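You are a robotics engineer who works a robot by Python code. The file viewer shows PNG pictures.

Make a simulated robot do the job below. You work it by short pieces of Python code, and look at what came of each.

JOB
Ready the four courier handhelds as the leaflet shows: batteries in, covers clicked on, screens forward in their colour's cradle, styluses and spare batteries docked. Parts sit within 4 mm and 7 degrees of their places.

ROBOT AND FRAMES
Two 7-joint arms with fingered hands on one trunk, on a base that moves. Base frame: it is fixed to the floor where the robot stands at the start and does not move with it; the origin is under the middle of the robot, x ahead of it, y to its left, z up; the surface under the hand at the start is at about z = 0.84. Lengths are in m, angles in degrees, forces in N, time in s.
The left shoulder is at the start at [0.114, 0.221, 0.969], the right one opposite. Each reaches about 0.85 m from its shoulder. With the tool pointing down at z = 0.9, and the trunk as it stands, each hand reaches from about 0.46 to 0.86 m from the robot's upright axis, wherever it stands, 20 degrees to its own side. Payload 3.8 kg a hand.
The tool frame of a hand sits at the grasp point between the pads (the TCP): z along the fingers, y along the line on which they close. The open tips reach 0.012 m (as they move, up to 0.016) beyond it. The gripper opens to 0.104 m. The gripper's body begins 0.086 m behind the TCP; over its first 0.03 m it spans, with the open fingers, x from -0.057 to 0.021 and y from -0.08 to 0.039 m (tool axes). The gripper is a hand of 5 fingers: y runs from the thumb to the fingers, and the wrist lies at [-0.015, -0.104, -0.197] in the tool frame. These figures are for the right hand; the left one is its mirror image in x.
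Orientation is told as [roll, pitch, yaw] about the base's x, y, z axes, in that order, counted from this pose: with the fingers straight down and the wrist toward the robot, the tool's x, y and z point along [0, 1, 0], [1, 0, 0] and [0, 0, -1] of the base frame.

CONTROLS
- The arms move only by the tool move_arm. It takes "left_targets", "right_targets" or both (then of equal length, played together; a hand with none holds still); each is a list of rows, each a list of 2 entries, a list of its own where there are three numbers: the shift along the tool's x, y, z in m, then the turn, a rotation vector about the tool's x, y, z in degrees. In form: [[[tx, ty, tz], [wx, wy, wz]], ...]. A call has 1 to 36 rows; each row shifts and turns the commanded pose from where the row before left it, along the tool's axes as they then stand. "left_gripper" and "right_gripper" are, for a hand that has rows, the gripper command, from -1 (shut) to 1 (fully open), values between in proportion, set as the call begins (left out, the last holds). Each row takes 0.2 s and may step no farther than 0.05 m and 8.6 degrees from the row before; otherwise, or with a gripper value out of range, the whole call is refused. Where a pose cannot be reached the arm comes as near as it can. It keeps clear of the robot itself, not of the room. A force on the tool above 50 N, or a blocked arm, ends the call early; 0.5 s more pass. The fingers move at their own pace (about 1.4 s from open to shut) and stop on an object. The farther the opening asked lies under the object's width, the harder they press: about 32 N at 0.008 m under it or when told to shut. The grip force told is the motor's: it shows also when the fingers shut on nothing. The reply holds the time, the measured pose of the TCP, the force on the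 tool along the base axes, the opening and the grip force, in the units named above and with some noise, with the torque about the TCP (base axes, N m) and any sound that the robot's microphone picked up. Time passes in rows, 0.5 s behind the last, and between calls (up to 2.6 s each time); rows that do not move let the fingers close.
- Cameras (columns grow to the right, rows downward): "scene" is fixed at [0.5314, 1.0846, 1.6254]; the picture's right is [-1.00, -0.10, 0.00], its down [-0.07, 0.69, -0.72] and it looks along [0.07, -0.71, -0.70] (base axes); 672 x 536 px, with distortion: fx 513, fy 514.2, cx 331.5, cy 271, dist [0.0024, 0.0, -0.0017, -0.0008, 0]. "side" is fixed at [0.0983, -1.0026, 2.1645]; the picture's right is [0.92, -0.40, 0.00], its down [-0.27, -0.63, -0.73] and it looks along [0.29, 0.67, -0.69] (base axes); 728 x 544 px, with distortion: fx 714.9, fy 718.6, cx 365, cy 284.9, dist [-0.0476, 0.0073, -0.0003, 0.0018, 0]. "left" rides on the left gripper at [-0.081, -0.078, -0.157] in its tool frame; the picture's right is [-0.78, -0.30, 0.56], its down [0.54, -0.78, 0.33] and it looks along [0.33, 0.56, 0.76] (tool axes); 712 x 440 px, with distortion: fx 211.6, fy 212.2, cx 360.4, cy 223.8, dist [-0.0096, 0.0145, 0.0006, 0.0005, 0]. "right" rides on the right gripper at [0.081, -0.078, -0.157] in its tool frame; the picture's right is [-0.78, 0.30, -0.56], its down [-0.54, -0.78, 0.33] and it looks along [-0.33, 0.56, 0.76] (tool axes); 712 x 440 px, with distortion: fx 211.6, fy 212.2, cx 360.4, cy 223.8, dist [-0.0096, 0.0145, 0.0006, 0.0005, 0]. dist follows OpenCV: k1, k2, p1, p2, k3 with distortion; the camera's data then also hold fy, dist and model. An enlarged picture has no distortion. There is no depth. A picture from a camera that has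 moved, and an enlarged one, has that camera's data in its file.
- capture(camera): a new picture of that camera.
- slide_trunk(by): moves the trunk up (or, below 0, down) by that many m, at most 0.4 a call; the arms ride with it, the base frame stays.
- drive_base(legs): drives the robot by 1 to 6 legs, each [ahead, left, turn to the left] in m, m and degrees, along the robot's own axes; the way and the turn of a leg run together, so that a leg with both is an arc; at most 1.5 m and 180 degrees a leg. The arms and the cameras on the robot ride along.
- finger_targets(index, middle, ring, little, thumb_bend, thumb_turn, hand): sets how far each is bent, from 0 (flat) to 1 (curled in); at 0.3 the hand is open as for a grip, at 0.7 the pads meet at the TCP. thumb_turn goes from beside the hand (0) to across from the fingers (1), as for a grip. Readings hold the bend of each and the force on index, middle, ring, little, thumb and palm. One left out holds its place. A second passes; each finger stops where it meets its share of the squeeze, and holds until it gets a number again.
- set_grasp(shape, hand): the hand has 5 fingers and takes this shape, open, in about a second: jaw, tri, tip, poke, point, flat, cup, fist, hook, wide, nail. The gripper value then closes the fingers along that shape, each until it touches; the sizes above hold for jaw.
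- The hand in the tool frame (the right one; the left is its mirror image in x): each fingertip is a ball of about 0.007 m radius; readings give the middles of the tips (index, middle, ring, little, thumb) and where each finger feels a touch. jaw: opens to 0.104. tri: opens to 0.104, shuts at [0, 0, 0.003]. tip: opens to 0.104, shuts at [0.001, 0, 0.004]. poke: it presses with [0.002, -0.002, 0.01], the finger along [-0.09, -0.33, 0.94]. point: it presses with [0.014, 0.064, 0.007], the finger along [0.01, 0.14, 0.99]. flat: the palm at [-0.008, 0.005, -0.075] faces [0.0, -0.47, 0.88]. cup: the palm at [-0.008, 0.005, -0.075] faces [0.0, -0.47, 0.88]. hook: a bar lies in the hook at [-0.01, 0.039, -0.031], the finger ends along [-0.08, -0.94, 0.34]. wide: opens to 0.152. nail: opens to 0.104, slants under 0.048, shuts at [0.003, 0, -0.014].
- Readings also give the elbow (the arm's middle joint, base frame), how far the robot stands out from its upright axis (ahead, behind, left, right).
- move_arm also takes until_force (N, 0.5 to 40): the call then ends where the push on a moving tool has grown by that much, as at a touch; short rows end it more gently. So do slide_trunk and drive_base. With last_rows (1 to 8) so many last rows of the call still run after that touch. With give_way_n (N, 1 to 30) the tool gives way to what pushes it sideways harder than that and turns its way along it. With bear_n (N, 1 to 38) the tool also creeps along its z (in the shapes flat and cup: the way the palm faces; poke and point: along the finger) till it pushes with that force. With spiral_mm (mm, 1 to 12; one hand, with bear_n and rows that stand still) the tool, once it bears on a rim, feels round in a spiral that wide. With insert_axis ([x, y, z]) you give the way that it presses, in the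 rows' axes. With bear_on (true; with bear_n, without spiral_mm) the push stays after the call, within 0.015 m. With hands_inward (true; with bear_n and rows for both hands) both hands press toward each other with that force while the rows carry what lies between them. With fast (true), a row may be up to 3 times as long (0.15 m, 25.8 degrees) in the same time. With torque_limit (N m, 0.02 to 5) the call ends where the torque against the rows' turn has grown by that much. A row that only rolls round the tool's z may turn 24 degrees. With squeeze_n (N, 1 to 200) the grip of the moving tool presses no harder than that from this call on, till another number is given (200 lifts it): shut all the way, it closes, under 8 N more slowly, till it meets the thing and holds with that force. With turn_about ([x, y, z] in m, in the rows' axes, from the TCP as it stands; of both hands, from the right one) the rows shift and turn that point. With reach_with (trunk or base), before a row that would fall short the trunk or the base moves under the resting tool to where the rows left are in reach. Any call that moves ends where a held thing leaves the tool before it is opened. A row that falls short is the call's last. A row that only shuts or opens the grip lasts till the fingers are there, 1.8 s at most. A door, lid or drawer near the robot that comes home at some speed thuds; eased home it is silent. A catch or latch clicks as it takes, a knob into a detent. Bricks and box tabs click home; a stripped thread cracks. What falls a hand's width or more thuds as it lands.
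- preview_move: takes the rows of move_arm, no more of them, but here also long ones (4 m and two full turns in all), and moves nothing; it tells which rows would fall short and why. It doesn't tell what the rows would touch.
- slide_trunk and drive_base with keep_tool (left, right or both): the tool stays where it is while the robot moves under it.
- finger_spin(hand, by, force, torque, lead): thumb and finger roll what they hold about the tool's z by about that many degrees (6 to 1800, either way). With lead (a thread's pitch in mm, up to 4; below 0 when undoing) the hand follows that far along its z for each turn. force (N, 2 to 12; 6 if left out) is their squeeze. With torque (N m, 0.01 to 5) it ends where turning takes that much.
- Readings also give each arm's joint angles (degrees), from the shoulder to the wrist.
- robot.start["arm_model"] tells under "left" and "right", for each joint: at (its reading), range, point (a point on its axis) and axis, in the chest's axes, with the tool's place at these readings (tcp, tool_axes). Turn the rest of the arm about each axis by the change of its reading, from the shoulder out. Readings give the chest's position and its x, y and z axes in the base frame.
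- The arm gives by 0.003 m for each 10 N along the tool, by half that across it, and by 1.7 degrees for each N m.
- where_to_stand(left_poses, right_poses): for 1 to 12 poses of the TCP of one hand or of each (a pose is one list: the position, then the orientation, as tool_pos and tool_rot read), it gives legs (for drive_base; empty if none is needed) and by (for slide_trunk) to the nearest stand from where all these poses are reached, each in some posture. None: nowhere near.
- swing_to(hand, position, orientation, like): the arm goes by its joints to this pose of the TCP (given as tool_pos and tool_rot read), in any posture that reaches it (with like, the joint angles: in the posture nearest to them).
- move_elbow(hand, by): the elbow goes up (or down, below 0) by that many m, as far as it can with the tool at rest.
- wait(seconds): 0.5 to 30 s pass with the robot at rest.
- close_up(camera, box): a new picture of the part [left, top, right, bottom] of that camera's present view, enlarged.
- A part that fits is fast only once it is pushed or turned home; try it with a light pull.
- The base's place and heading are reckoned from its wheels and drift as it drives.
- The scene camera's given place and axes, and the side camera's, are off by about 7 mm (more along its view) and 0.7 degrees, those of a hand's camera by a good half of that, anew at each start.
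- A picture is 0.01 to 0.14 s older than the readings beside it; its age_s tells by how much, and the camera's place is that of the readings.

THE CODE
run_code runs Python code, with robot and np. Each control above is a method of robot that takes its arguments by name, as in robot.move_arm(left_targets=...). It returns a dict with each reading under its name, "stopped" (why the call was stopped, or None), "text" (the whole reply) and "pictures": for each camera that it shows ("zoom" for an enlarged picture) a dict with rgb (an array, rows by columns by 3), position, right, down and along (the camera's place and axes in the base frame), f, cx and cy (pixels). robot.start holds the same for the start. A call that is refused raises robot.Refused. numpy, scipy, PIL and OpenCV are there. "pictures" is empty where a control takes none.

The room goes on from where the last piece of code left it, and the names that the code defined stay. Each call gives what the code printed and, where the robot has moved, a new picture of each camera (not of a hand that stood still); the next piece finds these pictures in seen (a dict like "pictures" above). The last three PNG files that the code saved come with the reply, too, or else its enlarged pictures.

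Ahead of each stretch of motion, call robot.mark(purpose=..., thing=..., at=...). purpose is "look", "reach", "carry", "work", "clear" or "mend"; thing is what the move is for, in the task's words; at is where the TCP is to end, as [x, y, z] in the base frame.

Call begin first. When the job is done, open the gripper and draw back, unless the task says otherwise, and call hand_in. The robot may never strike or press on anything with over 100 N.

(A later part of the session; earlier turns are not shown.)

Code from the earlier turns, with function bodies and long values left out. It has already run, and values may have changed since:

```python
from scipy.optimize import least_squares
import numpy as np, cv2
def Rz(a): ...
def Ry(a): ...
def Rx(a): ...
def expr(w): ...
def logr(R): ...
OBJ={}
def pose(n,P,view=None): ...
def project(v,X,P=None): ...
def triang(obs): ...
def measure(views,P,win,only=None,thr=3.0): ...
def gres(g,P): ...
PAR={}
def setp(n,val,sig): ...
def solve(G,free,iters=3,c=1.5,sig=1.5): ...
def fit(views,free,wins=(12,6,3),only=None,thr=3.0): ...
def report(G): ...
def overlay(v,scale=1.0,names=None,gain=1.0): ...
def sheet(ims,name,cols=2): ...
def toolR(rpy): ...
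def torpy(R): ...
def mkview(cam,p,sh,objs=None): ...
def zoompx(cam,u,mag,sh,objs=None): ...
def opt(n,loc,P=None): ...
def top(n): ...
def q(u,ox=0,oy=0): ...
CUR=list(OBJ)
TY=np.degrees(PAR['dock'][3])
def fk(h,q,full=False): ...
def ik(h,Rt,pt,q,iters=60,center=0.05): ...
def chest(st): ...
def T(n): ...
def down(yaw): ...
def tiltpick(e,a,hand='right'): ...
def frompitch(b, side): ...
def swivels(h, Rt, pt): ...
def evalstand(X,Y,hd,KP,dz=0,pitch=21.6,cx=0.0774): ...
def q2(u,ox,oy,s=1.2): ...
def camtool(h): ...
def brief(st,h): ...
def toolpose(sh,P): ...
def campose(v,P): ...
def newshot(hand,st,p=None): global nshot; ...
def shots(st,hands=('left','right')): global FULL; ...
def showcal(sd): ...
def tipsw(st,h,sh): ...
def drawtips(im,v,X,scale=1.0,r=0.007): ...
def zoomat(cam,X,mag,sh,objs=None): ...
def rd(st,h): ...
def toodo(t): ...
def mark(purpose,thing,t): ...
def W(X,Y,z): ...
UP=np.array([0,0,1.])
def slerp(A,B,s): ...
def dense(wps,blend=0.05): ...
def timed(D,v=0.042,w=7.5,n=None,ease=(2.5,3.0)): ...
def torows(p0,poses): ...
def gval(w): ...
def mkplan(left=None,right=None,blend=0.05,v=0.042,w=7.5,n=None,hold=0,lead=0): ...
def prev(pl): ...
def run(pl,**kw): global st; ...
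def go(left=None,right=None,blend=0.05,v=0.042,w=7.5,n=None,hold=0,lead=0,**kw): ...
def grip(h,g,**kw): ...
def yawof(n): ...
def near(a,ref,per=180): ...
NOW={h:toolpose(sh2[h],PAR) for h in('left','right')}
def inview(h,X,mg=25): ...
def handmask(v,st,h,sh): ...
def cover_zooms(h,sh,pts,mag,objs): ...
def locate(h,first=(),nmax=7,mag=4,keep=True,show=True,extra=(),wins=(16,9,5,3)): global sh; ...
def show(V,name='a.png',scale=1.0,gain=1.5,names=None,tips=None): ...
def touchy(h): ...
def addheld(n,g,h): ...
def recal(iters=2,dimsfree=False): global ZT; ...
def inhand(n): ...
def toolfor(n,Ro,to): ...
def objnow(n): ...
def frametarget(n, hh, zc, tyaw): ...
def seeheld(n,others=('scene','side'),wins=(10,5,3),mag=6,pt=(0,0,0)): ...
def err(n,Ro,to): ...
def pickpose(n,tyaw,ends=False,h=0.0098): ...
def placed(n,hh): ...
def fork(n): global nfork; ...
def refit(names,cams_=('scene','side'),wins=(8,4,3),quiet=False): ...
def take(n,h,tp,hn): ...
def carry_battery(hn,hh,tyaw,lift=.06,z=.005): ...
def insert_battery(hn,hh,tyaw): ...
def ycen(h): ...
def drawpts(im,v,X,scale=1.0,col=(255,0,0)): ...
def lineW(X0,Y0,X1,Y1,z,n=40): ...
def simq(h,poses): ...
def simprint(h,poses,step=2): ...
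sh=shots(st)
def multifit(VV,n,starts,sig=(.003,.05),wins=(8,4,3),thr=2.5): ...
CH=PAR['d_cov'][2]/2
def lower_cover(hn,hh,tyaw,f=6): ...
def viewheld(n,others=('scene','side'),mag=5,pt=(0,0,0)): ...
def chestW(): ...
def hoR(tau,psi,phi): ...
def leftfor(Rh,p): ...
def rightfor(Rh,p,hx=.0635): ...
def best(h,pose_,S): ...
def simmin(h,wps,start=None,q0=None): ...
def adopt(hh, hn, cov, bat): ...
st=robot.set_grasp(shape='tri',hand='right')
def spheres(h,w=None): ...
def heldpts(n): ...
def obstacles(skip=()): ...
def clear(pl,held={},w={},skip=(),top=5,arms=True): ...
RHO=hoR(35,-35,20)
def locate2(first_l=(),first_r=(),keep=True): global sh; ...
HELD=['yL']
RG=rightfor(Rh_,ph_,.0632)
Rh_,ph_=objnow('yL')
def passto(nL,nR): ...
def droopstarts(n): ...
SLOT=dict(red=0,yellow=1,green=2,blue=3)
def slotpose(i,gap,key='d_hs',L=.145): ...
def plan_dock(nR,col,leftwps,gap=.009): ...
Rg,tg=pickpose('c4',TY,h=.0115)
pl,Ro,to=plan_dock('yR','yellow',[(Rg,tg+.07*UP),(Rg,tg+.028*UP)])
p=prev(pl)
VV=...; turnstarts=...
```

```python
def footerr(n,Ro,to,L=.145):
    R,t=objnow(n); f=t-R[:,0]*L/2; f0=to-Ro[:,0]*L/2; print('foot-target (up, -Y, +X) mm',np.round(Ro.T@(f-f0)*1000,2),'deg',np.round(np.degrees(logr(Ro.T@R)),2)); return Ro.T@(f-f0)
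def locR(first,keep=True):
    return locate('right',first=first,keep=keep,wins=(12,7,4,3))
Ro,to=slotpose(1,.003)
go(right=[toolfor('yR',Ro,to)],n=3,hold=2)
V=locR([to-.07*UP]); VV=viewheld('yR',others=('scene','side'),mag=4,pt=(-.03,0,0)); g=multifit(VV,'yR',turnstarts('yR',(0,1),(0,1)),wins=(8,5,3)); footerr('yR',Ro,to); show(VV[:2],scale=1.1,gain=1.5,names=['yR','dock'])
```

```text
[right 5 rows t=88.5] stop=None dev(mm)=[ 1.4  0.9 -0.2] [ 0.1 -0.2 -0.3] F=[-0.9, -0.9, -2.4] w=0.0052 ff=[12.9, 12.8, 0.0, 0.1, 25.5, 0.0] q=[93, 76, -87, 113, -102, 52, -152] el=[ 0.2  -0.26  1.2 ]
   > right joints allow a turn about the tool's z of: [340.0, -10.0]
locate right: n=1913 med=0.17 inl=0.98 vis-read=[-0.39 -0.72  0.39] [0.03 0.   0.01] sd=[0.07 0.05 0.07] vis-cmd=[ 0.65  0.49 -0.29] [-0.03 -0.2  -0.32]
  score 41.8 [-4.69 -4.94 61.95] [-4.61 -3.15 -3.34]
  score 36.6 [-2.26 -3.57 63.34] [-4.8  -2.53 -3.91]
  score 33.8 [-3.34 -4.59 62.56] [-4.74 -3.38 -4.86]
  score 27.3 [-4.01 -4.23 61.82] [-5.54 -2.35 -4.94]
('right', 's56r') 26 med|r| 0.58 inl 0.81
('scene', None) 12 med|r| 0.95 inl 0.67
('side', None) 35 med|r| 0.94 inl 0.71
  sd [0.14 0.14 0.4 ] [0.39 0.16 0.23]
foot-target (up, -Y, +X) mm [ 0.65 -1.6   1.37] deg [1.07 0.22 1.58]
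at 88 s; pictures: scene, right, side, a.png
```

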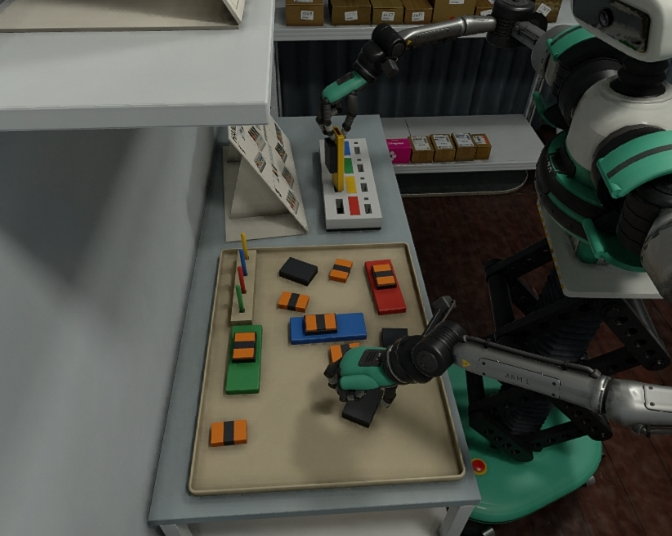

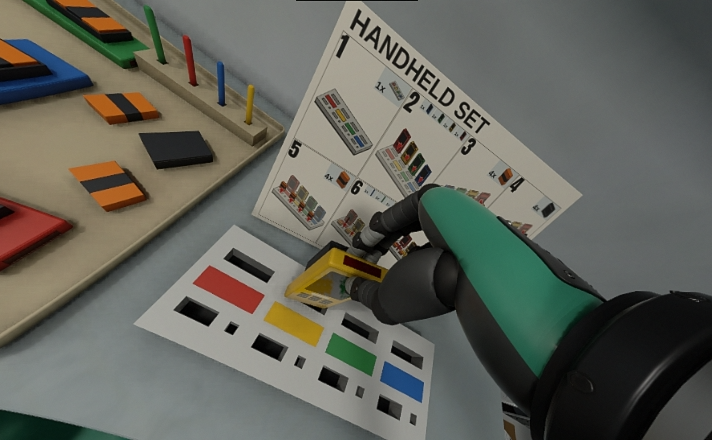

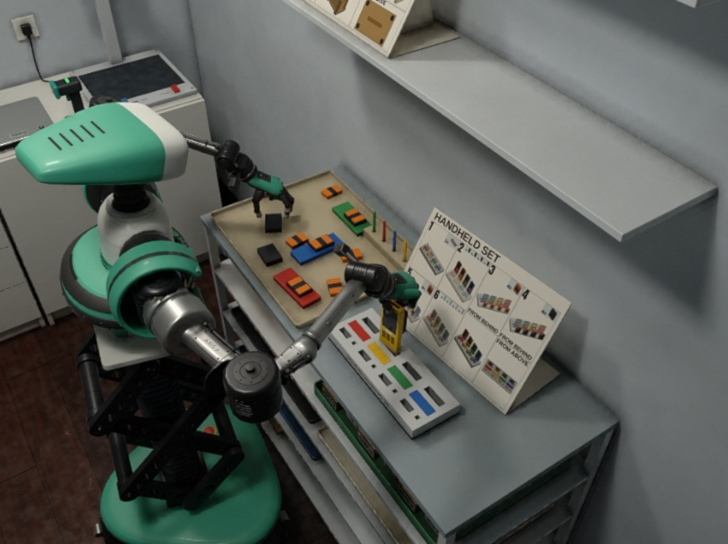

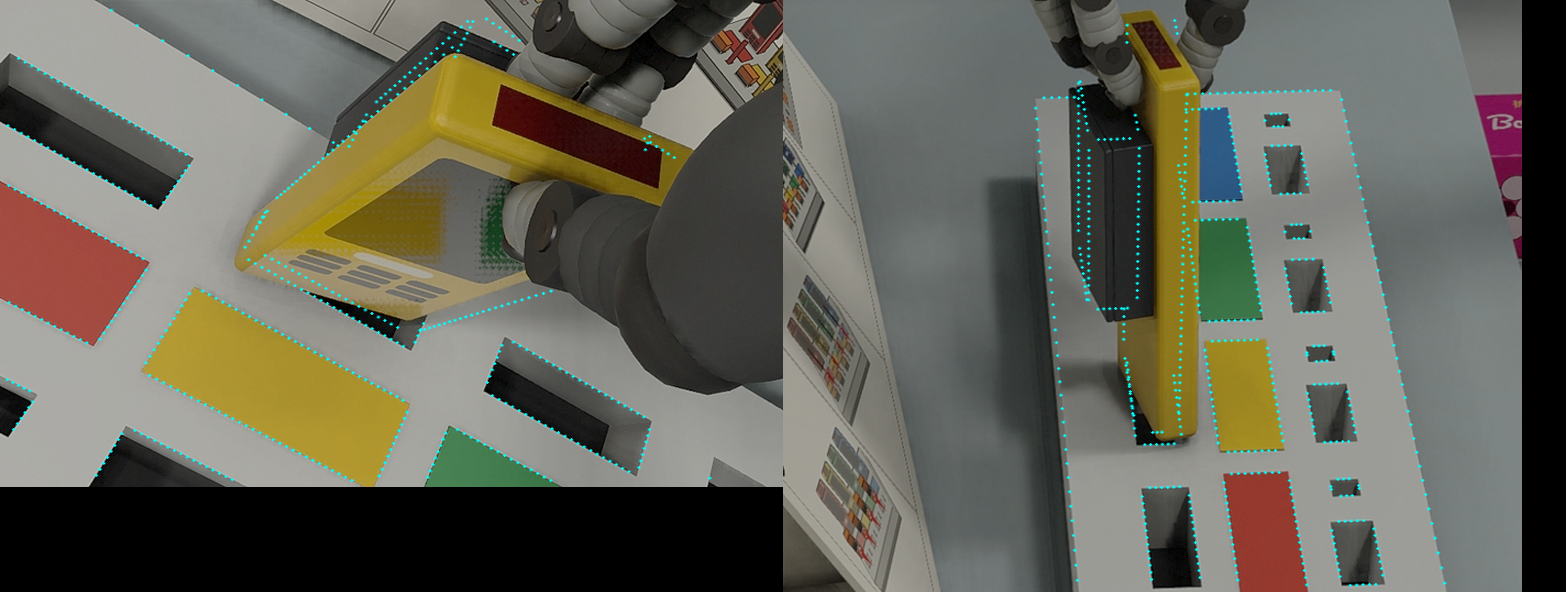

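```python
print(st['right_fingertips'],st['right_touch'],st['right_bend'],st['right_finger forces'])
src=open('/workdir/fit.py').read()
src=src.replace("            cl,cw,ct=P['d_cov']; cz=P['d_covz'][0]\n","            cl,cw,ct=P['d_cov']; cz=P['d_covz'][0]\n            E+=rect_edges((L/2+.0003,0,0),P['d_win'][0],P['d_win'][1],(1,0,0))\n").replace("hhc=['d_hh','d_fr','d_cov','d_covz']","hhc=['d_hh','d_fr','d_cov','d_covz','d_win']")
open('/workdir/fit.py','w').write(src); exec(src[:src.index('def thick')])
setp('d_win',[.036,.009],.004)
def q3(u,ox,oy,s=1.1): return ((u[0]-ox+.5)/s-.5,(u[1]-oy+.5)/s-.5)
pairs=[((503,85),(1181,67)),((492,124),(1158,69)),((663,150),None),((658,189),None)]
a,e=triang([(VV[0],q3((503,85),0,0)),(VV[1],q3((1158,69),783,0))]); b,e2=triang([(VV[0],q3((492,124),0,0)),(VV[1],q3((1181,67),783,0))])
c,e3=triang([(VV[0],q3((663,150),0,0)),(VV[1],q3((1127,24),783,0))]); d,e4=triang([(VV[0],q3((658,189),0,0)),(VV[1],q3((1149,22),783,0))])
print(e,e2,e3,e4,np.linalg.norm(a-b),np.linalg.norm(a-c),np.linalg.norm(b-d))
PAR['d_win'][:]=[(np.linalg.norm(a-c)+np.linalg.norm(b-d))/2,np.linalg.norm(a-b)]
def ptfit(n,obs):
    def f(p):
        PAR[n][:]=p; r=[]
        for v,loc,u in obs: R,t=pose(n,PAR,v); r+=list(project(v,t+R@np.array(loc))[0]-u)
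        return r
    s=least_squares(f,PAR[n].copy(),x_scale=[.001]*3+[.02]*3,loss='soft_l1'); f(s.x); print('ptfit',np.round(s.x[:3]*1000,1),np.round(np.degrees(s.x[3:]),1),np.round(s.fun,1))
wy,wz=PAR['d_win']/2
ptfit('yR',[(VV[0],(.0728,-wy,wz),q3((503,85),0,0)),(VV[0],(.0728,-wy,-wz),q3((492,124),0,0)),(VV[0],(.0728,wy,wz),q3((663,150),0,0)),(VV[0],(.0728,wy,-wz),q3((658,189),0,0)),
 (VV[1],(.0728,-wy,wz),q3((1158,69),783,0)),(VV[1],(.0728,wy,wz),q3((1127,24),783,0)),(VV[0],(-.071,-.028,-.007),q3((237,266),0,0)),(VV[1],(-.071,-.028,0),q3((1177,437),783,0))])
g=multifit(VV,'yR',turnstarts('yR',(0,),(0,)),wins=(10,6,3)); g,sd=fit(VV,['yR','d_win'],wins=(4,3),only=['yR']); print(PAR['d_win'],PAR['yR']); footerr('yR',Ro,to); show(VV,scale=1.1,gain=1.5,names=['yR','dock'],tips='right')
```

```text
[[0.0092, 0.009, 0.0039], [-0.0082, 0.0117, 0.0033], [-0.0254, -0.0037, -0.0661], [-0.0367, -0.0052, -0.0704], [-0.0016, -0.0141, 0.0026]] [[0.0093, 0.0049, 0.0038], [-0.0086, 0.0076, 0.0039], None, None, [0.0001, -0.0093, 0.0031]] [0.67, 0.67, 1.0, 1.0, 0.65, 1.0] [12.9, 12.8, 0.0, 0.1, 25.5, 0.0]
[0.0001, 0.0001] [0.0, 0.0] [0.0002, 0.0002] [0.0001, 0.0001] 0.008031636838771802 0.03659626160928632 0.037055704825554016
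ptfit [-4.1 -5.2 64.8] [ 6.9 -4.2 -2.2] [-2.  -0.7  0.1  0.5  1.  -0.   2.   0.  -0.2  2.4  0.7 -0.  -0.9  0.4 -1.5  0. ]
  score 200.8 [-3.17 -5.76 63.9 ] [ 6.55 -4.27 -2.16]
('right', 's56r') 88 med|r| 0.37 inl 0.95
('scene', None) 100 med|r| 0.29 inl 0.77
('side', None) 68 med|r| 0.42 inl 0.93
  sd [0.07 0.05 0.12] [0.15 0.05 0.1 ]
[0.036  0.0082] [-0.0032 -0.0057  0.0639  0.1142 -0.0745 -0.0381]
foot-target (up, -Y, +X) mm [-1.08 -4.16 -0.66] deg [12.29 -0.47  2.34]
at 88 s; pictures: a.png
```

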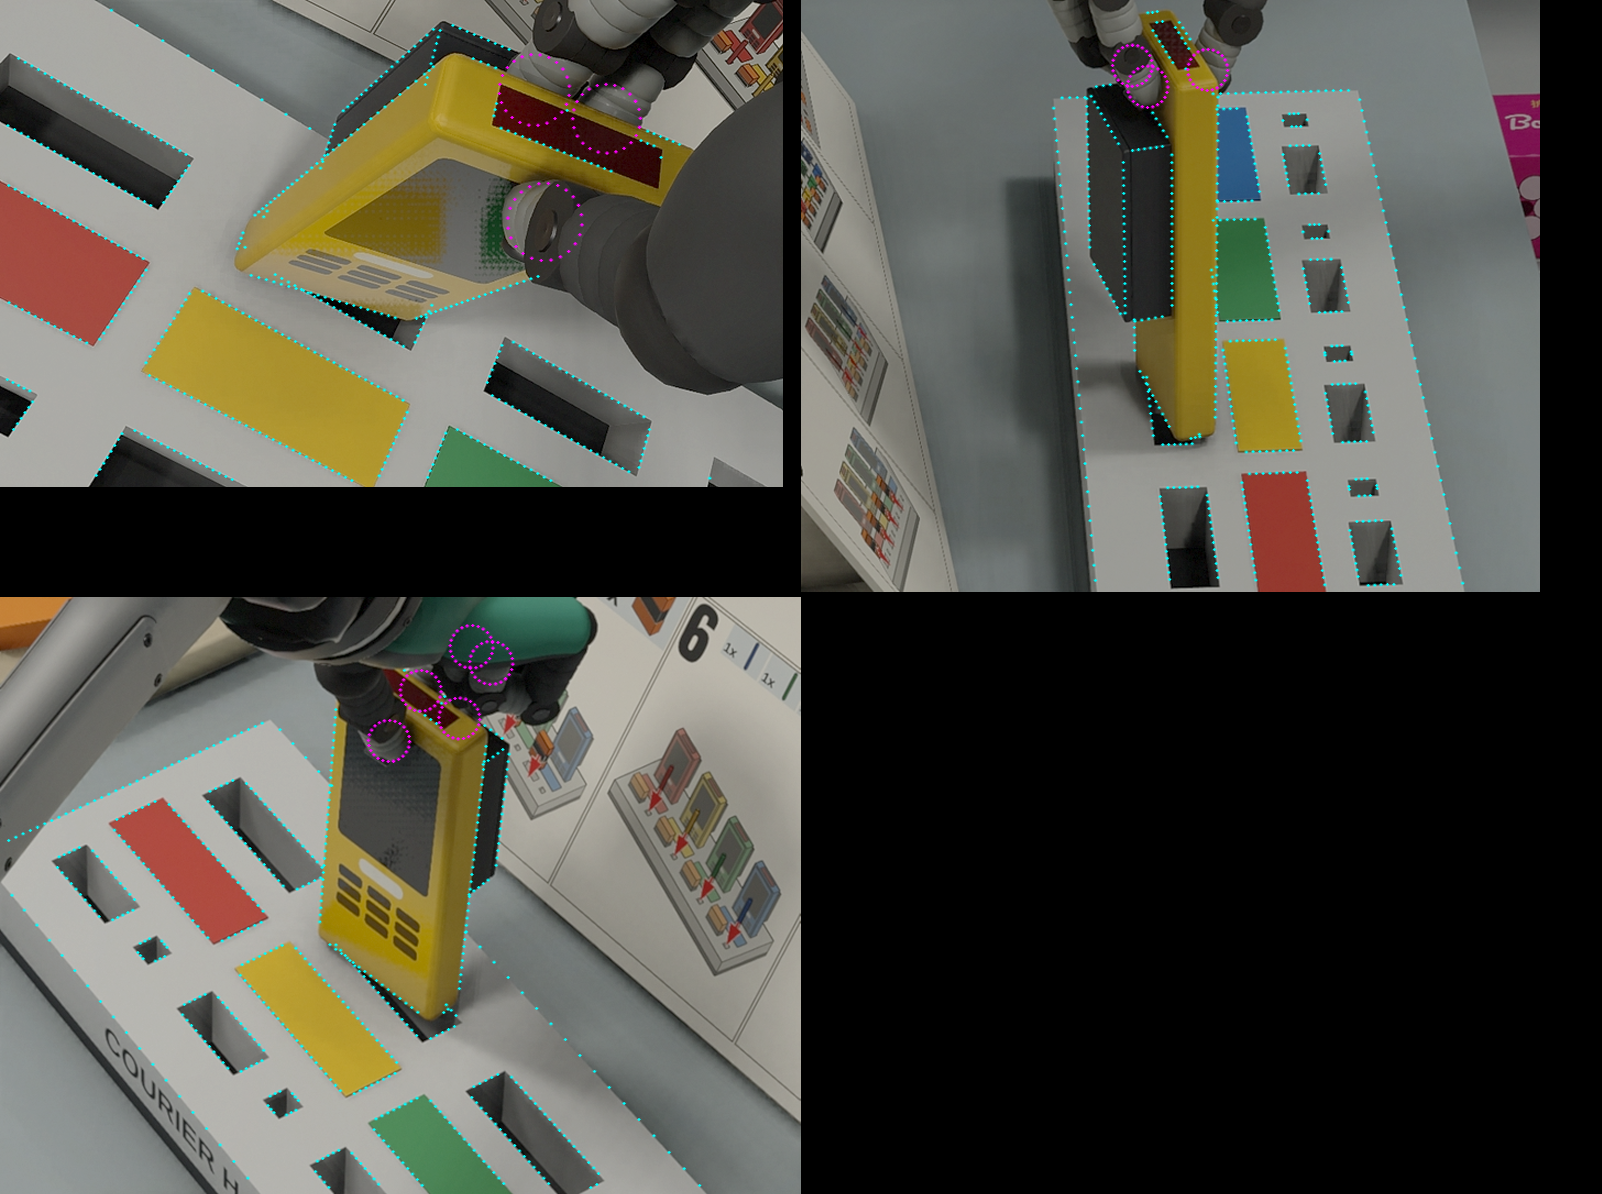

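```python
for i in range(2):
    st=robot.wait(seconds=0.6); print(st['clock'],st['right_fingertips'][0:2],st['right_fingertips'][4],st['right_finger forces'],st['right_width'])
    V=locR([to-.07*UP],keep=False); VV=viewheld('yR',others=('scene','side'),mag=4,pt=(-.02,0,0)); g=multifit(VV,'yR',[(0,0,0),(0,0,0,-5,0,0),(0,0,0,4,0,0)],wins=(10,5,3)); footerr('yR',Ro,to)
show(VV[:2],scale=0.9,gain=1.5,names=['yR','dock'])
```

```text
89.1 [[0.0103, 0.0084, 0.0037], [-0.0082, 0.0117, 0.0033]] [-0.0015, -0.0135, 0.0035] [10.7, 13.0, 0.1, 0.1, 23.8, 0.0] 0.0052
locate right: n=1919 med=0.17 inl=0.97 vis-read=[-0.39 -0.75  0.45] [ 0.03 -0.    0.02] sd=[0.07 0.05 0.07] vis-cmd=[-0.   -0.04  0.07] [-0.01 -0.   -0.02]
  score 197.8 [-5.24 -6.03 63.85] [ 6.14 -4.91 -3.12]
  score 197.3 [-5.24 -6.03 63.85] [ 6.16 -4.91 -3.12]
  score 196.4 [-5.24 -6.03 63.85] [ 6.18 -4.91 -3.12]
('right', 's58r') 87 med|r| 0.32 inl 0.98
('scene', None) 92 med|r| 0.24 inl 0.89
('side', None) 71 med|r| 0.75 inl 0.85
  sd [0.07 0.05 0.12] [0.15 0.05 0.1 ]
foot-target (up, -Y, +X) mm [-1.29 -0.75 -1.38] deg [11.86 -1.08  1.38]
89.7 [[0.0101, 0.0096, 0.0046], [-0.011, 0.0106, 0.0039]] [-0.0014, -0.0139, 0.0024] [12.6, 12.8, 0.0, 0.0, 25.5, 0.0] 0.006
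locate right: n=1918 med=0.17 inl=0.97 vis-read=[-0.4  -0.77  0.45] [ 0.03 -0.    0.01] sd=[0.07 0.05 0.07] vis-cmd=[-0.01  0.04 -0.  ] [0. 0. 0.]
  score 206.9 [-6.14 -5.98 63.65] [ 3.28 -4.65 -3.8 ]
  score 206.9 [-6.14 -5.98 63.65] [ 3.25 -4.65 -3.8 ]
  score 206.5 [-6.14 -5.99 63.66] [ 3.3  -4.65 -3.8 ]
('right', 's60r') 85 med|r| 0.26 inl 0.99
('scene', None) 91 med|r| 0.35 inl 0.93
('side', None) 70 med|r| 0.40 inl 0.97
  sd [0.07 0.05 0.13] [0.15 0.05 0.1 ]
foot-target (up, -Y, +X) mm [-1.22  0.79 -0.96] deg [ 8.97 -0.91  0.81]
at 90 s; pictures: scene, side, a.png
```

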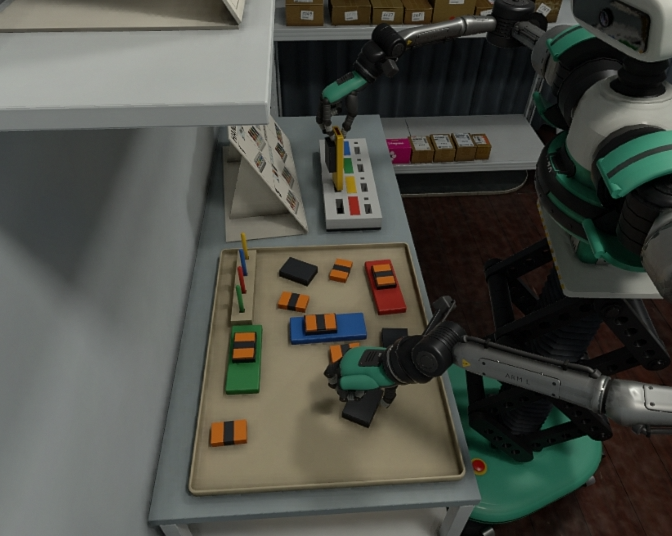

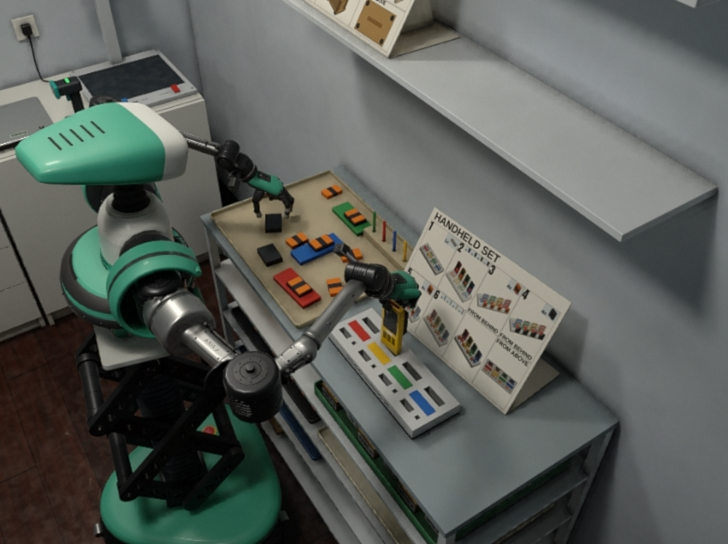

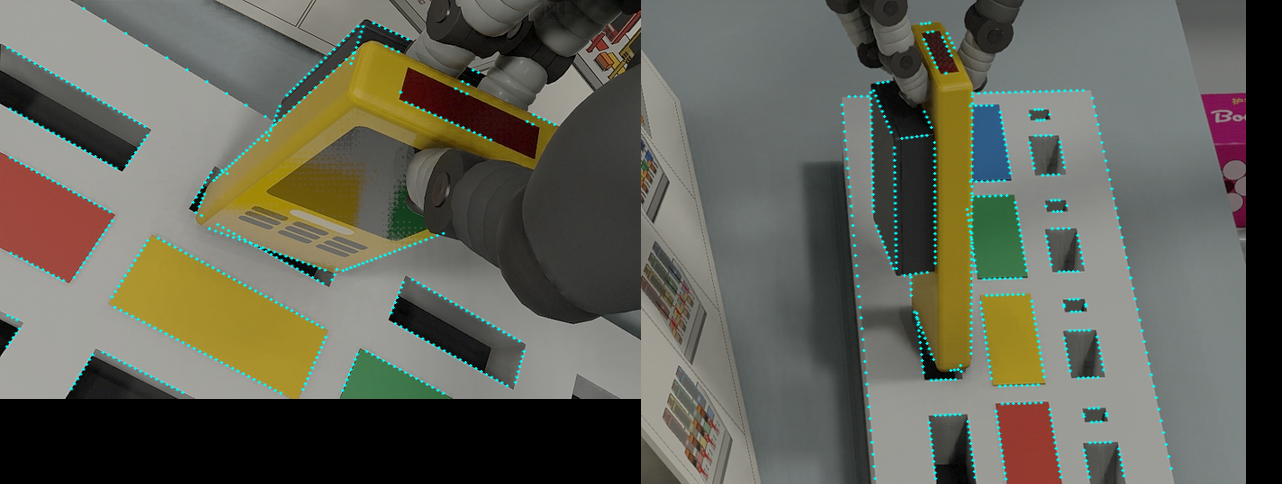

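```python
Ro,to=slotpose(1,.004); Rt,tt=toolfor('yR',Ro@Rx(2.5),to)
go(right=[(Rt,tt)],n=3,hold=3,squeeze_n=12)
def look_hh(n,Ro,to,starts=[(0,0,0),(0,0,0,-5,0,0),(0,0,0,4,0,0),(2,0,0,-2,0,2),(-2,0,0,-2,0,-2)],keep=False):
    print(st['clock'],st['right_fingertips'][0:2],st['right_fingertips'][4],st['right_finger forces'],st['right_width'])
    V=locR([to-.07*UP],keep=keep); VV=viewheld(n,others=('scene','side'),mag=4,pt=(-.02,0,0)); g=multifit(VV,n,starts,wins=(12,6,3)); return VV,footerr(n,Ro,to)
VV,e=look_hh('yR',Ro,to)
st=robot.wait(seconds=0.6); VV,e=look_hh('yR',Ro,to)
show(VV[:2],scale=0.9,gain=1.5,names=['yR','dock'])
```

```text
[right 6 rows t=91.2] stop=None dev(mm)=[-0.1  0.5  0.1] [0.1 0.  0.1] F=[0.2, 0.5, -2.5] w=0.0082 ff=[6.5, 5.5, 0.0, 0.0, 12.0, 0.0] q=[93, 76, -87, 116, -110, 54, -140] el=[ 0.2  -0.26  1.2 ]
   > right joints allow a turn about the tool's z of: [330.0, -20.0]
91.2 [[0.0097, 0.0109, 0.0051], [-0.0086, 0.011, 0.0045]] [-0.0002, -0.0153, 0.0027] [6.5, 5.5, 0.0, 0.0, 12.0, 0.0] 0.0082
locate right: n=1768 med=0.18 inl=0.97 vis-read=[-0.85 -0.51 -0.5 ] [ 0.08 -0.02  0.06] sd=[0.08 0.06 0.07] vis-cmd=[-0.66  0.1   0.02] [-0.03  0.09  0.06]
  score 220.8 [-4.77 -6.63 63.78] [ 0.57 -5.18 -3.74]
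  score 220.6 [-4.77 -6.63 63.77] [ 0.54 -5.18 -3.74]
  score 220.6 [-4.77 -6.63 63.77] [ 0.55 -5.18 -3.73]
  score 219.9 [-4.77 -6.63 63.78] [ 0.56 -5.18 -3.74]
('right', 's62r') 84 med|r| 0.25 inl 0.99
('scene', None) 100 med|r| 0.32 inl 0.96
('side', None) 78 med|r| 0.43 inl 0.94
  sd [0.07 0.05 0.14] [0.13 0.05 0.1 ]
foot-target (up, -Y, +X) mm [-0.01 -1.79 -2.25] deg [-0.12 -0.72  0.16]
91.8 [[0.0097, 0.0109, 0.0051], [-0.0086, 0.011, 0.0045]] [-0.0002, -0.0153, 0.0027] [6.6, 5.4, 0.0, 0.1, 11.8, 0.1] 0.0082
locate right: n=1766 med=0.18 inl=0.97 vis-read=[-0.83 -0.5  -0.47] [ 0.08 -0.02  0.05] sd=[0.08 0.06 0.07] vis-cmd=[0.02 0.02 0.03] [ 0.   -0.    0.02]
  score 217.8 [-4.48 -6.74 63.91] [ 1.04 -5.36 -3.44]
  score 217.6 [-4.48 -6.74 63.91] [ 1.06 -5.36 -3.44]
  score 217.5 [-4.48 -6.74 63.91] [ 1.08 -5.36 -3.45]
  score 217.5 [-4.48 -6.74 63.92] [ 1.08 -5.36 -3.45]
('right', 's64r') 85 med|r| 0.27 inl 0.99
('scene', None) 99 med|r| 0.35 inl 0.93
('side', None) 77 med|r| 0.41 inl 0.95
  sd [0.07 0.05 0.14] [0.14 0.05 0.1 ]
foot-target (up, -Y, +X) mm [-0.08 -2.47 -2.52] deg [ 0.38 -0.88  0.44]
at 92 s; pictures: scene, right, side, a.png
```

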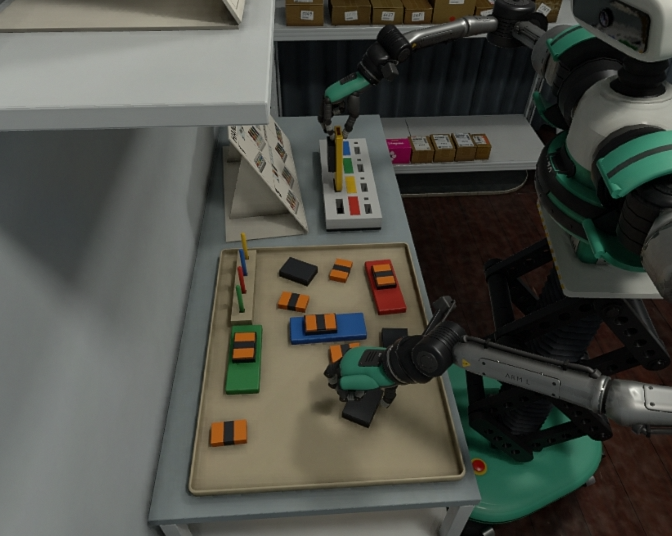

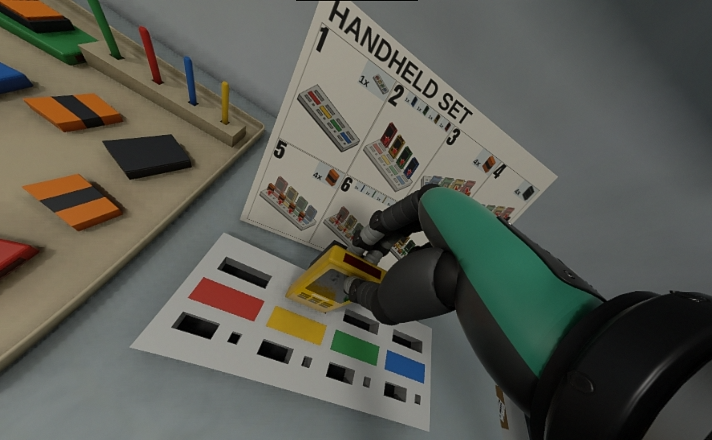

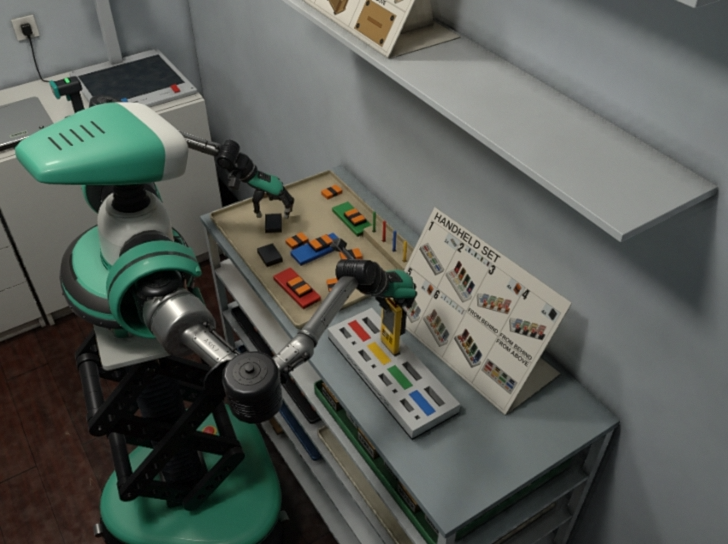

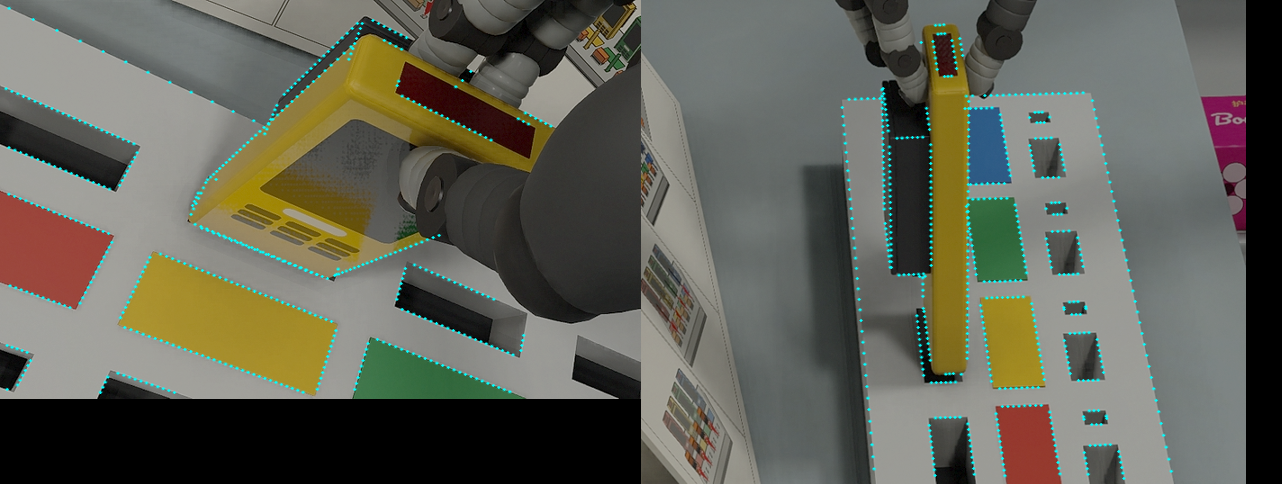

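```python
def insert_hh(n,i,f=4.5):
    Ro,to=slotpose(i,0); Rt,tt=toolfor(n,Ro,to)
    run({'right':[(Rt,tt+z*.001*UP) for z in(3.5,2.5,1,-1.5,-5,-10,-15,-20,-25,-29,-32,-34.5,-36.5)]},until_force=f)
    return look_hh(n,Ro,to,starts=[(0,0,0),(0,0,0,-2,0,0),(0,0,0,2,0,0)])
VV,e=insert_hh('yR',1); show(VV,scale=0.9,gain=1.5,names=['yR','dock'])
```

```text
[right 13 rows t=94.8] stop=stopped in row 12 (right hand): the force on the tool changed by as much as was asked; the commanded pose now lies on the row's line, as far along as the tool got dev(mm)=[1.9 0.7 8.2] [-0.2  0.1 -0.1] F=[1.0, 0.5, 0.0] w=0.0085 ff=[7.0, 5.4, 0.1, 0.1, 12.5, 0.1] q=[89, 76, -88, 117, -116, 50, -137] el=[ 0.19 -0.26  1.19]
   > right joints allow a turn about the tool's z of: [330.0, -20.0]
   > stopped in row 12 (right hand): the force on the tool changed by as much as was asked; the commanded pose now lies on the row's line, as far along as the tool got
94.8 [[0.0097, 0.0109, 0.0051], [-0.0086, 0.011, 0.0045]] [-0.0002, -0.0153, 0.0027] [7.0, 5.4, 0.1, 0.1, 12.5, 0.1] 0.0085
locate right: n=1752 med=0.21 inl=0.96 vis-read=[-0.45  0.1   0.22] [-0.02  0.02  0.03] sd=[0.05 0.05 0.06] vis-cmd=[-0.91 -0.35  0.12] [ 0.07 -0.14  0.01]
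  score 168.8 [-4.44 -6.96 63.61] [ 1.12 -5.61 -3.39]
  score 168.7 [-4.44 -6.96 63.61] [ 1.13 -5.61 -3.38]
  score 167.9 [-4.44 -6.96 63.61] [ 1.11 -5.62 -3.38]
('right', 's66r') 65 med|r| 0.35 inl 0.95
('scene', None) 89 med|r| 0.31 inl 0.93
('side', None) 56 med|r| 0.46 inl 0.86
  sd [0.08 0.07 0.16] [0.15 0.09 0.13]
foot-target (up, -Y, +X) mm [-27.94   0.01   0.55] deg [-0.03 -0.21 -0.05]
at 95 s; pictures: scene, right, side, a.png
```

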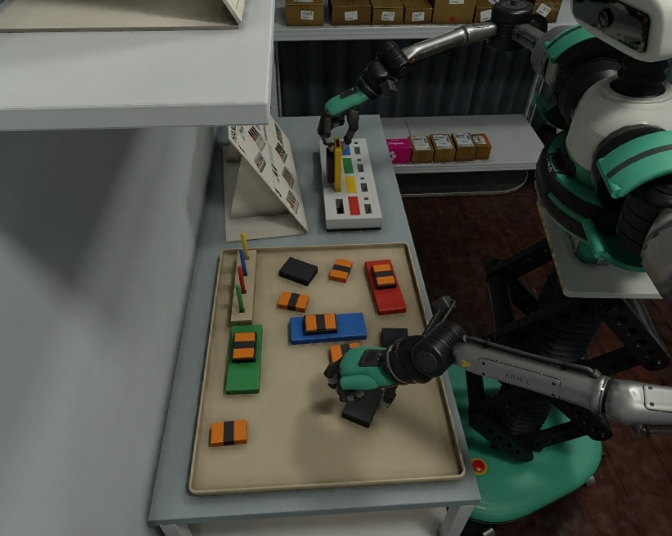

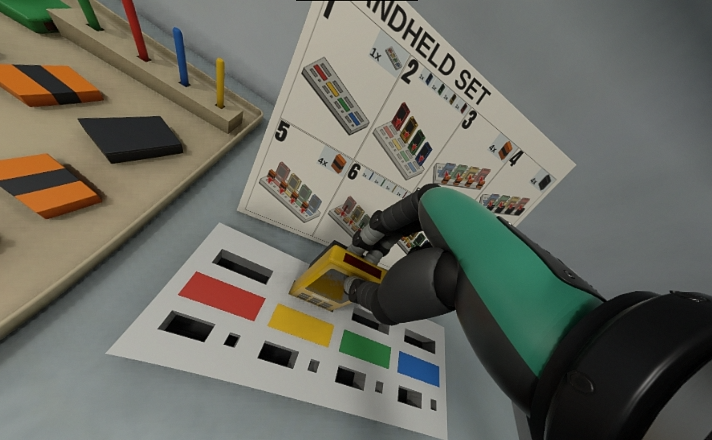

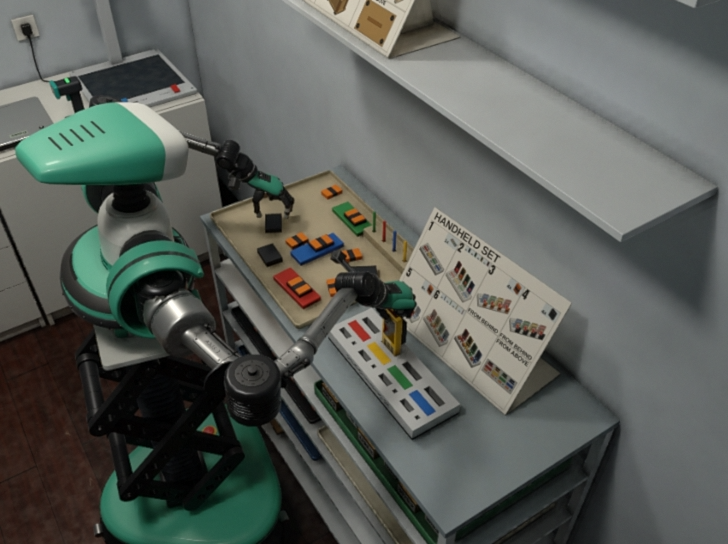

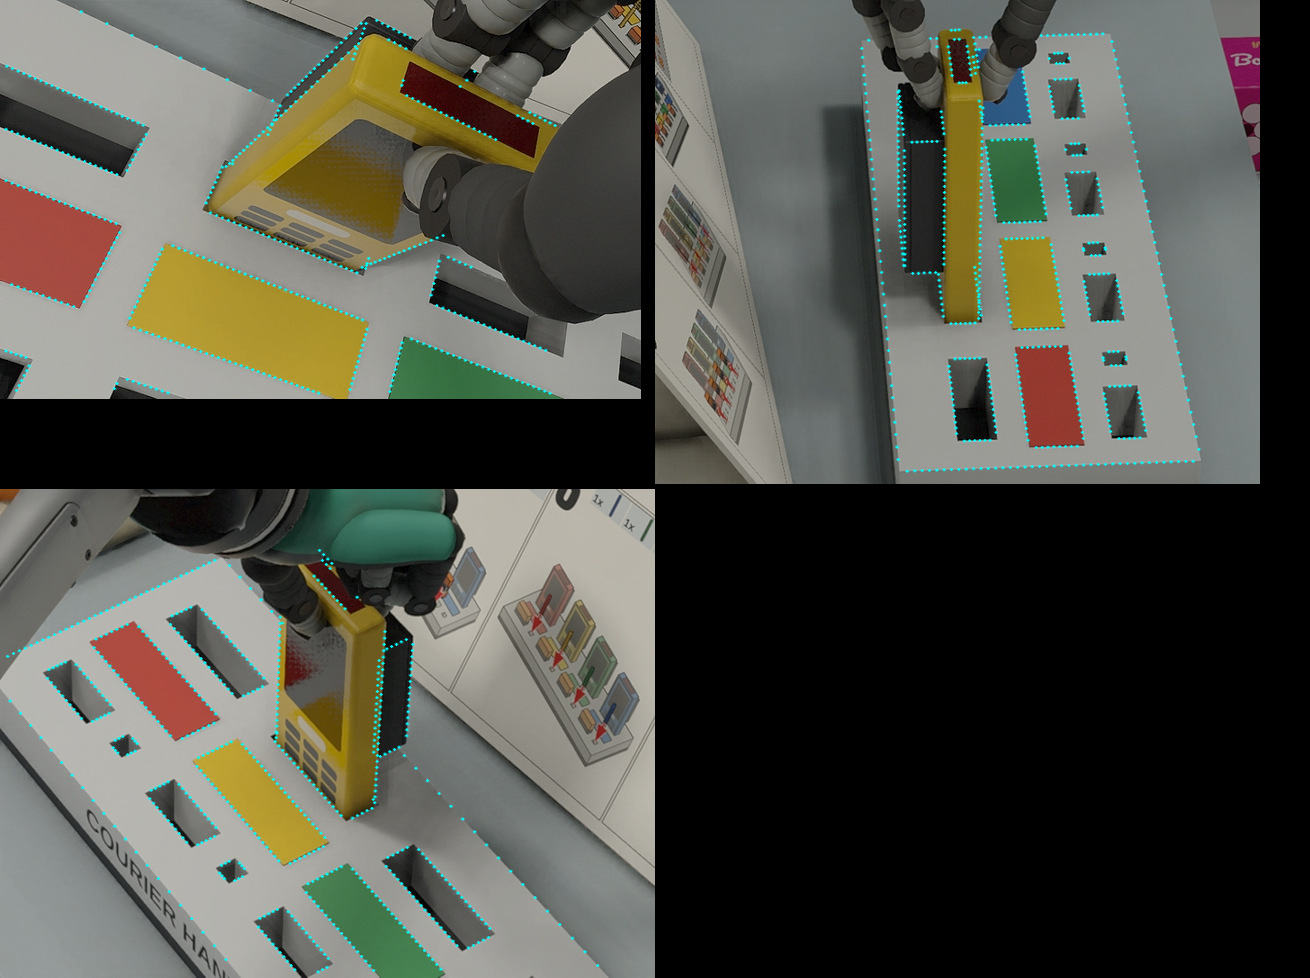

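```python
v=zoomat('scene',opt('dock',(0,.13,0)),6,sh); im=overlay(v,1.5,gain=1.8,names=['dock'])
for key in('d_hs','d_bs','d_ss'):
    a=PAR[key]; y=1.5*PAR['d_dock'][3]+a[1]-a[3]/2
    drawpts(im,v,np.array([opt('dock',(a[0]+x,y,-.028)) for x in np.linspace(-a[2]/2,a[2]/2,6)]),1.5,(255,0,0))
v2=zoomat('right',opt('dock',(-.02,.12,0)),5,sh); im2=overlay(v2,1.5,gain=1.8,names=['dock'])
for key in('d_hs','d_bs','d_ss'):
    a=PAR[key]; y=1.5*PAR['d_dock'][3]+a[1]-a[3]/2
    drawpts(im2,v2,np.array([opt('dock',(a[0]+x,y,-.028)) for x in np.linspace(-a[2]/2,a[2]/2,8)]),1.5,(255,0,0))
sheet([im[250:700,200:850],im2],'a.png')
```

```text
at 95 s; pictures: none, as the robot has not moved
```

View /workdir/runs/start0/a.png

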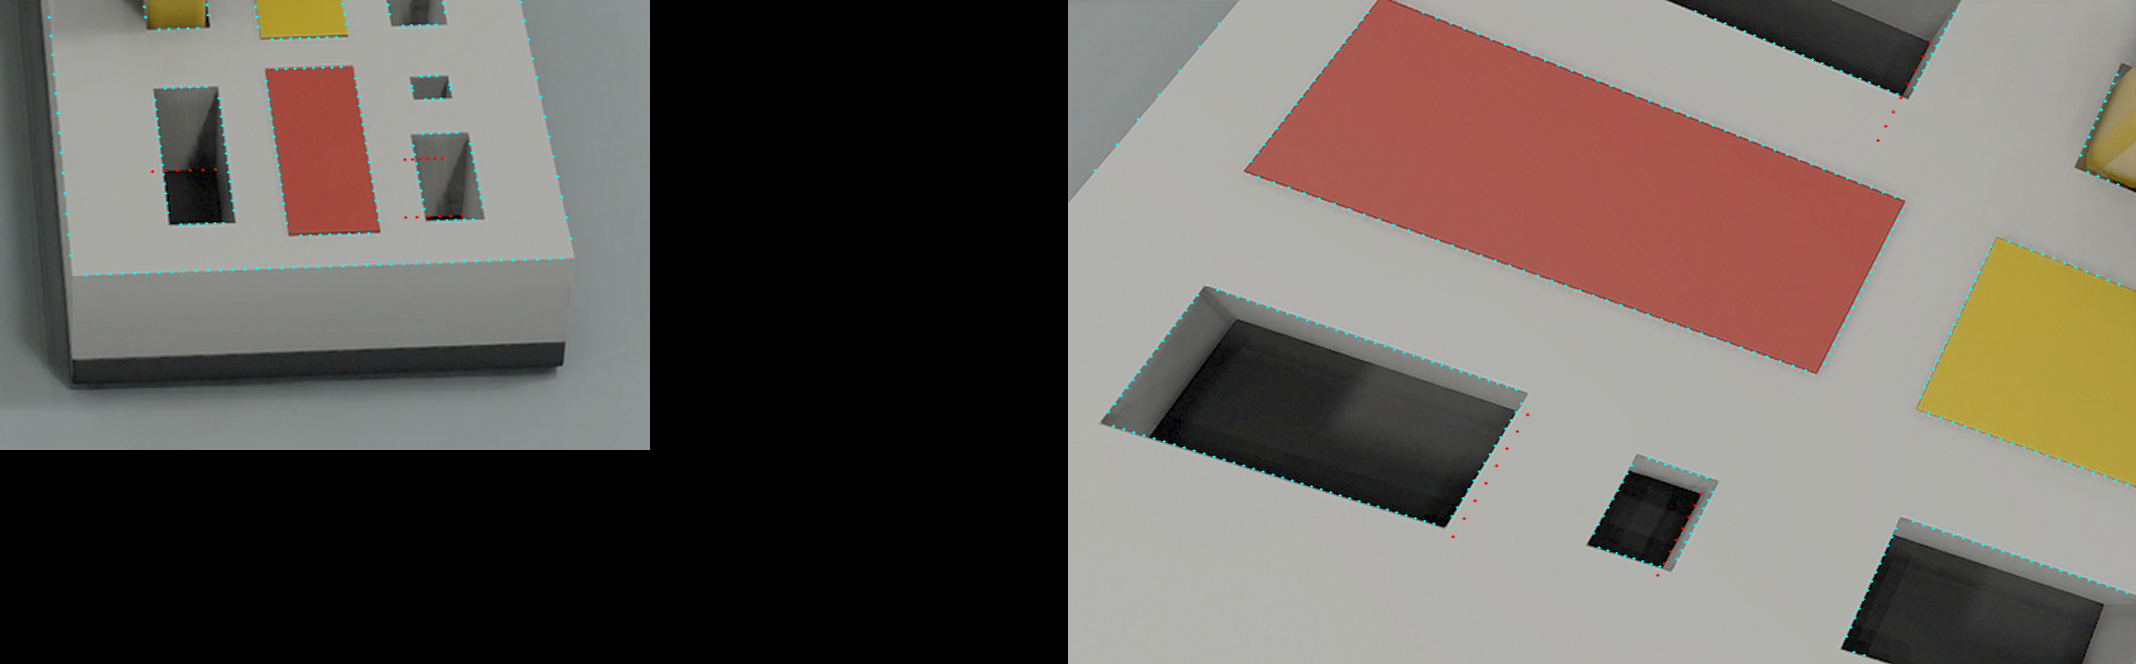

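```python
def docked(nR,name):
    R,t=objnow(nR); OBJ[name]=dict(tp='hhc',mode='free',R0=R); setp(name,np.r_[t,0,0,0],[.003]*3+[.05]*3); CUR.append(name); HELD[:]=[]
def checkdock(name,i,key='d_hs',L=.145,cams_=('scene','side','right')):
    VV=[]
    for c in cams_:
        X=PAR[name][:3]+.015*UP
        if c=='right' and not inview(c,X): continue
        v=zoomat(c,X,6 if c!='right' else 3.5,sh,CUR); v.mask=handmask(v,st,'left',sh)|handmask(v,st,'right',sh); VV.append(v)
    fork(name); g=multifit(VV,name,[(0,0,0),(2,0,0,0,2,0),(-1,0,0,0,-1,0)],wins=(10,5,3)); Ro,to=slotpose(i,-.028,key,L); R,t=pose(name,PAR)
    if OBJ[name]['tp']=='bat': R=min((R@Q for Q in(np.eye(3),Rx(180),Ry(180),Rz(180))),key=lambda A:np.linalg.norm(logr(Ro.T@A)))
    print(name,'off its place (up,-Y,+X) mm',np.round(Ro.T@(t-to)*1000,2),'deg',np.round(np.degrees(logr(Ro.T@R)),2)); return VV
docked('yR','Yd'); mark('clear','yellow handheld',NOW['right'][1]+.05*UP)
grip('right',gval(.040))
NOW['left']=toolpose(sh['left'],PAR)*0 if False else NOW['left']
Rg,tg=pickpose('c4',TY,h=.0115); mark('reach','cover',tg)
go(left=[(Rg,tg)],right=[(NOW['right'][0],NOW['right'][1]+.05*UP)],v=.018)
grip('left',-1,squeeze_n=15); print(st['left_fingertips'])
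take('c4','left','cov','c4h'); PAR['c4h'][1]=ycen('left')
VO=locate2(first_l=[tg],keep=False); VV=checkdock('Yd',1); show(VV[:2],scale=.9,names=['Yd','dock'])
Ro,to=frametarget('c4h','green',0.014+CH+.004,TY); Rt,tt=toolfor('c4h',Ro,to); R0_,t0_=NOW['left']
pl=mkplan(left=[(R0_,t0_+.06*UP),(Rt,tt+.03*UP),(Rt,tt)],blend=[.035,.025],hold=2); clear(pl,held={'left':'c4h'}); print(prev(pl).split('\n')[0])
```

```text
[right 1 rows t=96.5] stop=None dev(mm)=[ 0.7  0.4 -0.4] [-0.  -0.2 -0. ] F=[0.0, 0.8, 0.8] w=0.0393 ff=[0.0, 0.0, 0.0, 0.0, 0.0, 0.1] q=[89, 76, -88, 117, -116, 50, -137] el=[ 0.19 -0.26  1.19]
   > right joints allow a turn about the tool's z of: [330.0, -20.0]
[left 6 rows t=98.0] stop=None dev(mm)=[ 0.6 -0.3 -1.2] [ 0.2 -0.2 -0. ] F=[-0.3, 0.0, 0.4] w=0.0626 ff=[0.0, 0.0, 0.0, 0.1, 0.0, 0.0] q=[83, 93, -105, 121, 61, -32, 23] el=[0.28 0.75 1.19]
[right 6 rows t=98.0] stop=None dev(mm)=[-1.   0.6 -1. ] [-0.1  0.  -0. ] F=[-1.2, -0.7, 1.1] w=0.0393 ff=[0.0, 0.0, 0.0, 0.0, 0.0, 0.0] q=[93, 76, -84, 117, -110, 56, -140] el=[ 0.2  -0.26  1.2 ]
   > left joints allow a turn about the tool's z of: [0.0, -150.0]
   > right joints allow a turn about the tool's z of: [330.0, -20.0]
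[left 1 rows t=99.7] stop=None dev(mm)=[ 0.5 -0.3 -1.1] [ 0.2 -0.2 -0. ] F=[-0.5, -0.1, 0.3] w=0.0413 ff=[7.7, 7.0, 0.0, 0.1, 14.7, 0.1] q=[83, 93, -105, 121, 61, -32, 23] el=[0.28 0.75 1.19]
   > left joints allow a turn about the tool's z of: [0.0, -150.0]
[[-0.009, 0.0275, 0.0043], [0.0099, 0.0271, 0.0035], [0.0247, -0.0073, -0.061], [0.0343, -0.0082, -0.067], [0.0003, -0.0312, 0.0032]]
locate left: n=1461 med=0.38 inl=0.88 vis-read=[-0.19  1.08  0.6 ] [ 0.09 -0.04 -0.05] sd=[0.06 0.06 0.11] vis-cmd=[ 0.16 -0.11  0.34] [ 0.09 -0.12  0.1 ]
locate right: n=1873 med=0.18 inl=0.96 vis-read=[ 0.19 -0.44  0.1 ] [ 0.14 -0.03  0.04] sd=[0.08 0.06 0.07] vis-cmd=[-0.5  -0.18 -0.7 ] [-0.02  0.02  0.01]
  score 212.7 [615.73  13.97 925.13] [0.15 0.16 0.02]
  score 212.5 [615.73  13.97 925.12] [0.15 0.16 0.02]
  score 212.5 [615.73  13.97 925.12] [0.15 0.16 0.02]
('scene', None) 99 med|r| 0.46 inl 0.95
('side', None) 82 med|r| 0.41 inl 0.95
('right', 's68r') 77 med|r| 0.37 inl 0.99
  sd [0.07 0.1  0.15] [0.16 0.08 0.14]
Yd off its place (up,-Y,+X) mm [ 0.17 -0.11  0.53] deg [ 0.11 -0.05 -0.02]
Traceback (most recent call last):
  File "code61", line 22, in <module>
    pl=mkplan(left=[(R0_,t0_+.06*UP),(Rt,tt+.03*UP),(Rt,tt)],blend=[.035,.025],hold=2); clear(pl,held={'left':'c4h'}); print(prev(pl).split('\n')[0])
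                                                                                        ~~~~~^^^^^^^^^^^^^^^^^^^^^^^^
  File "code50", line 28, in clear
    O=obstacles(skip); out={}; C={}
  File "code50", line 21, in obstacles
    'leaflet':(np.c_[e1,e2,np.cross(e1,e2)],(LA+LB)/2+e2*LH/2,np.array([.21,LH/2,.003]))}
               ~~~~~^^^^^^^^^^^^^^^^^^^^^^^
ValueError: all the input array dimensions except for the concatenation axis must match exactly, but along dimension 0, the array at index 0 has size 3 and the array at index 1 has size 2
at 100 s; pictures: scene, right, left, side, a.png
```

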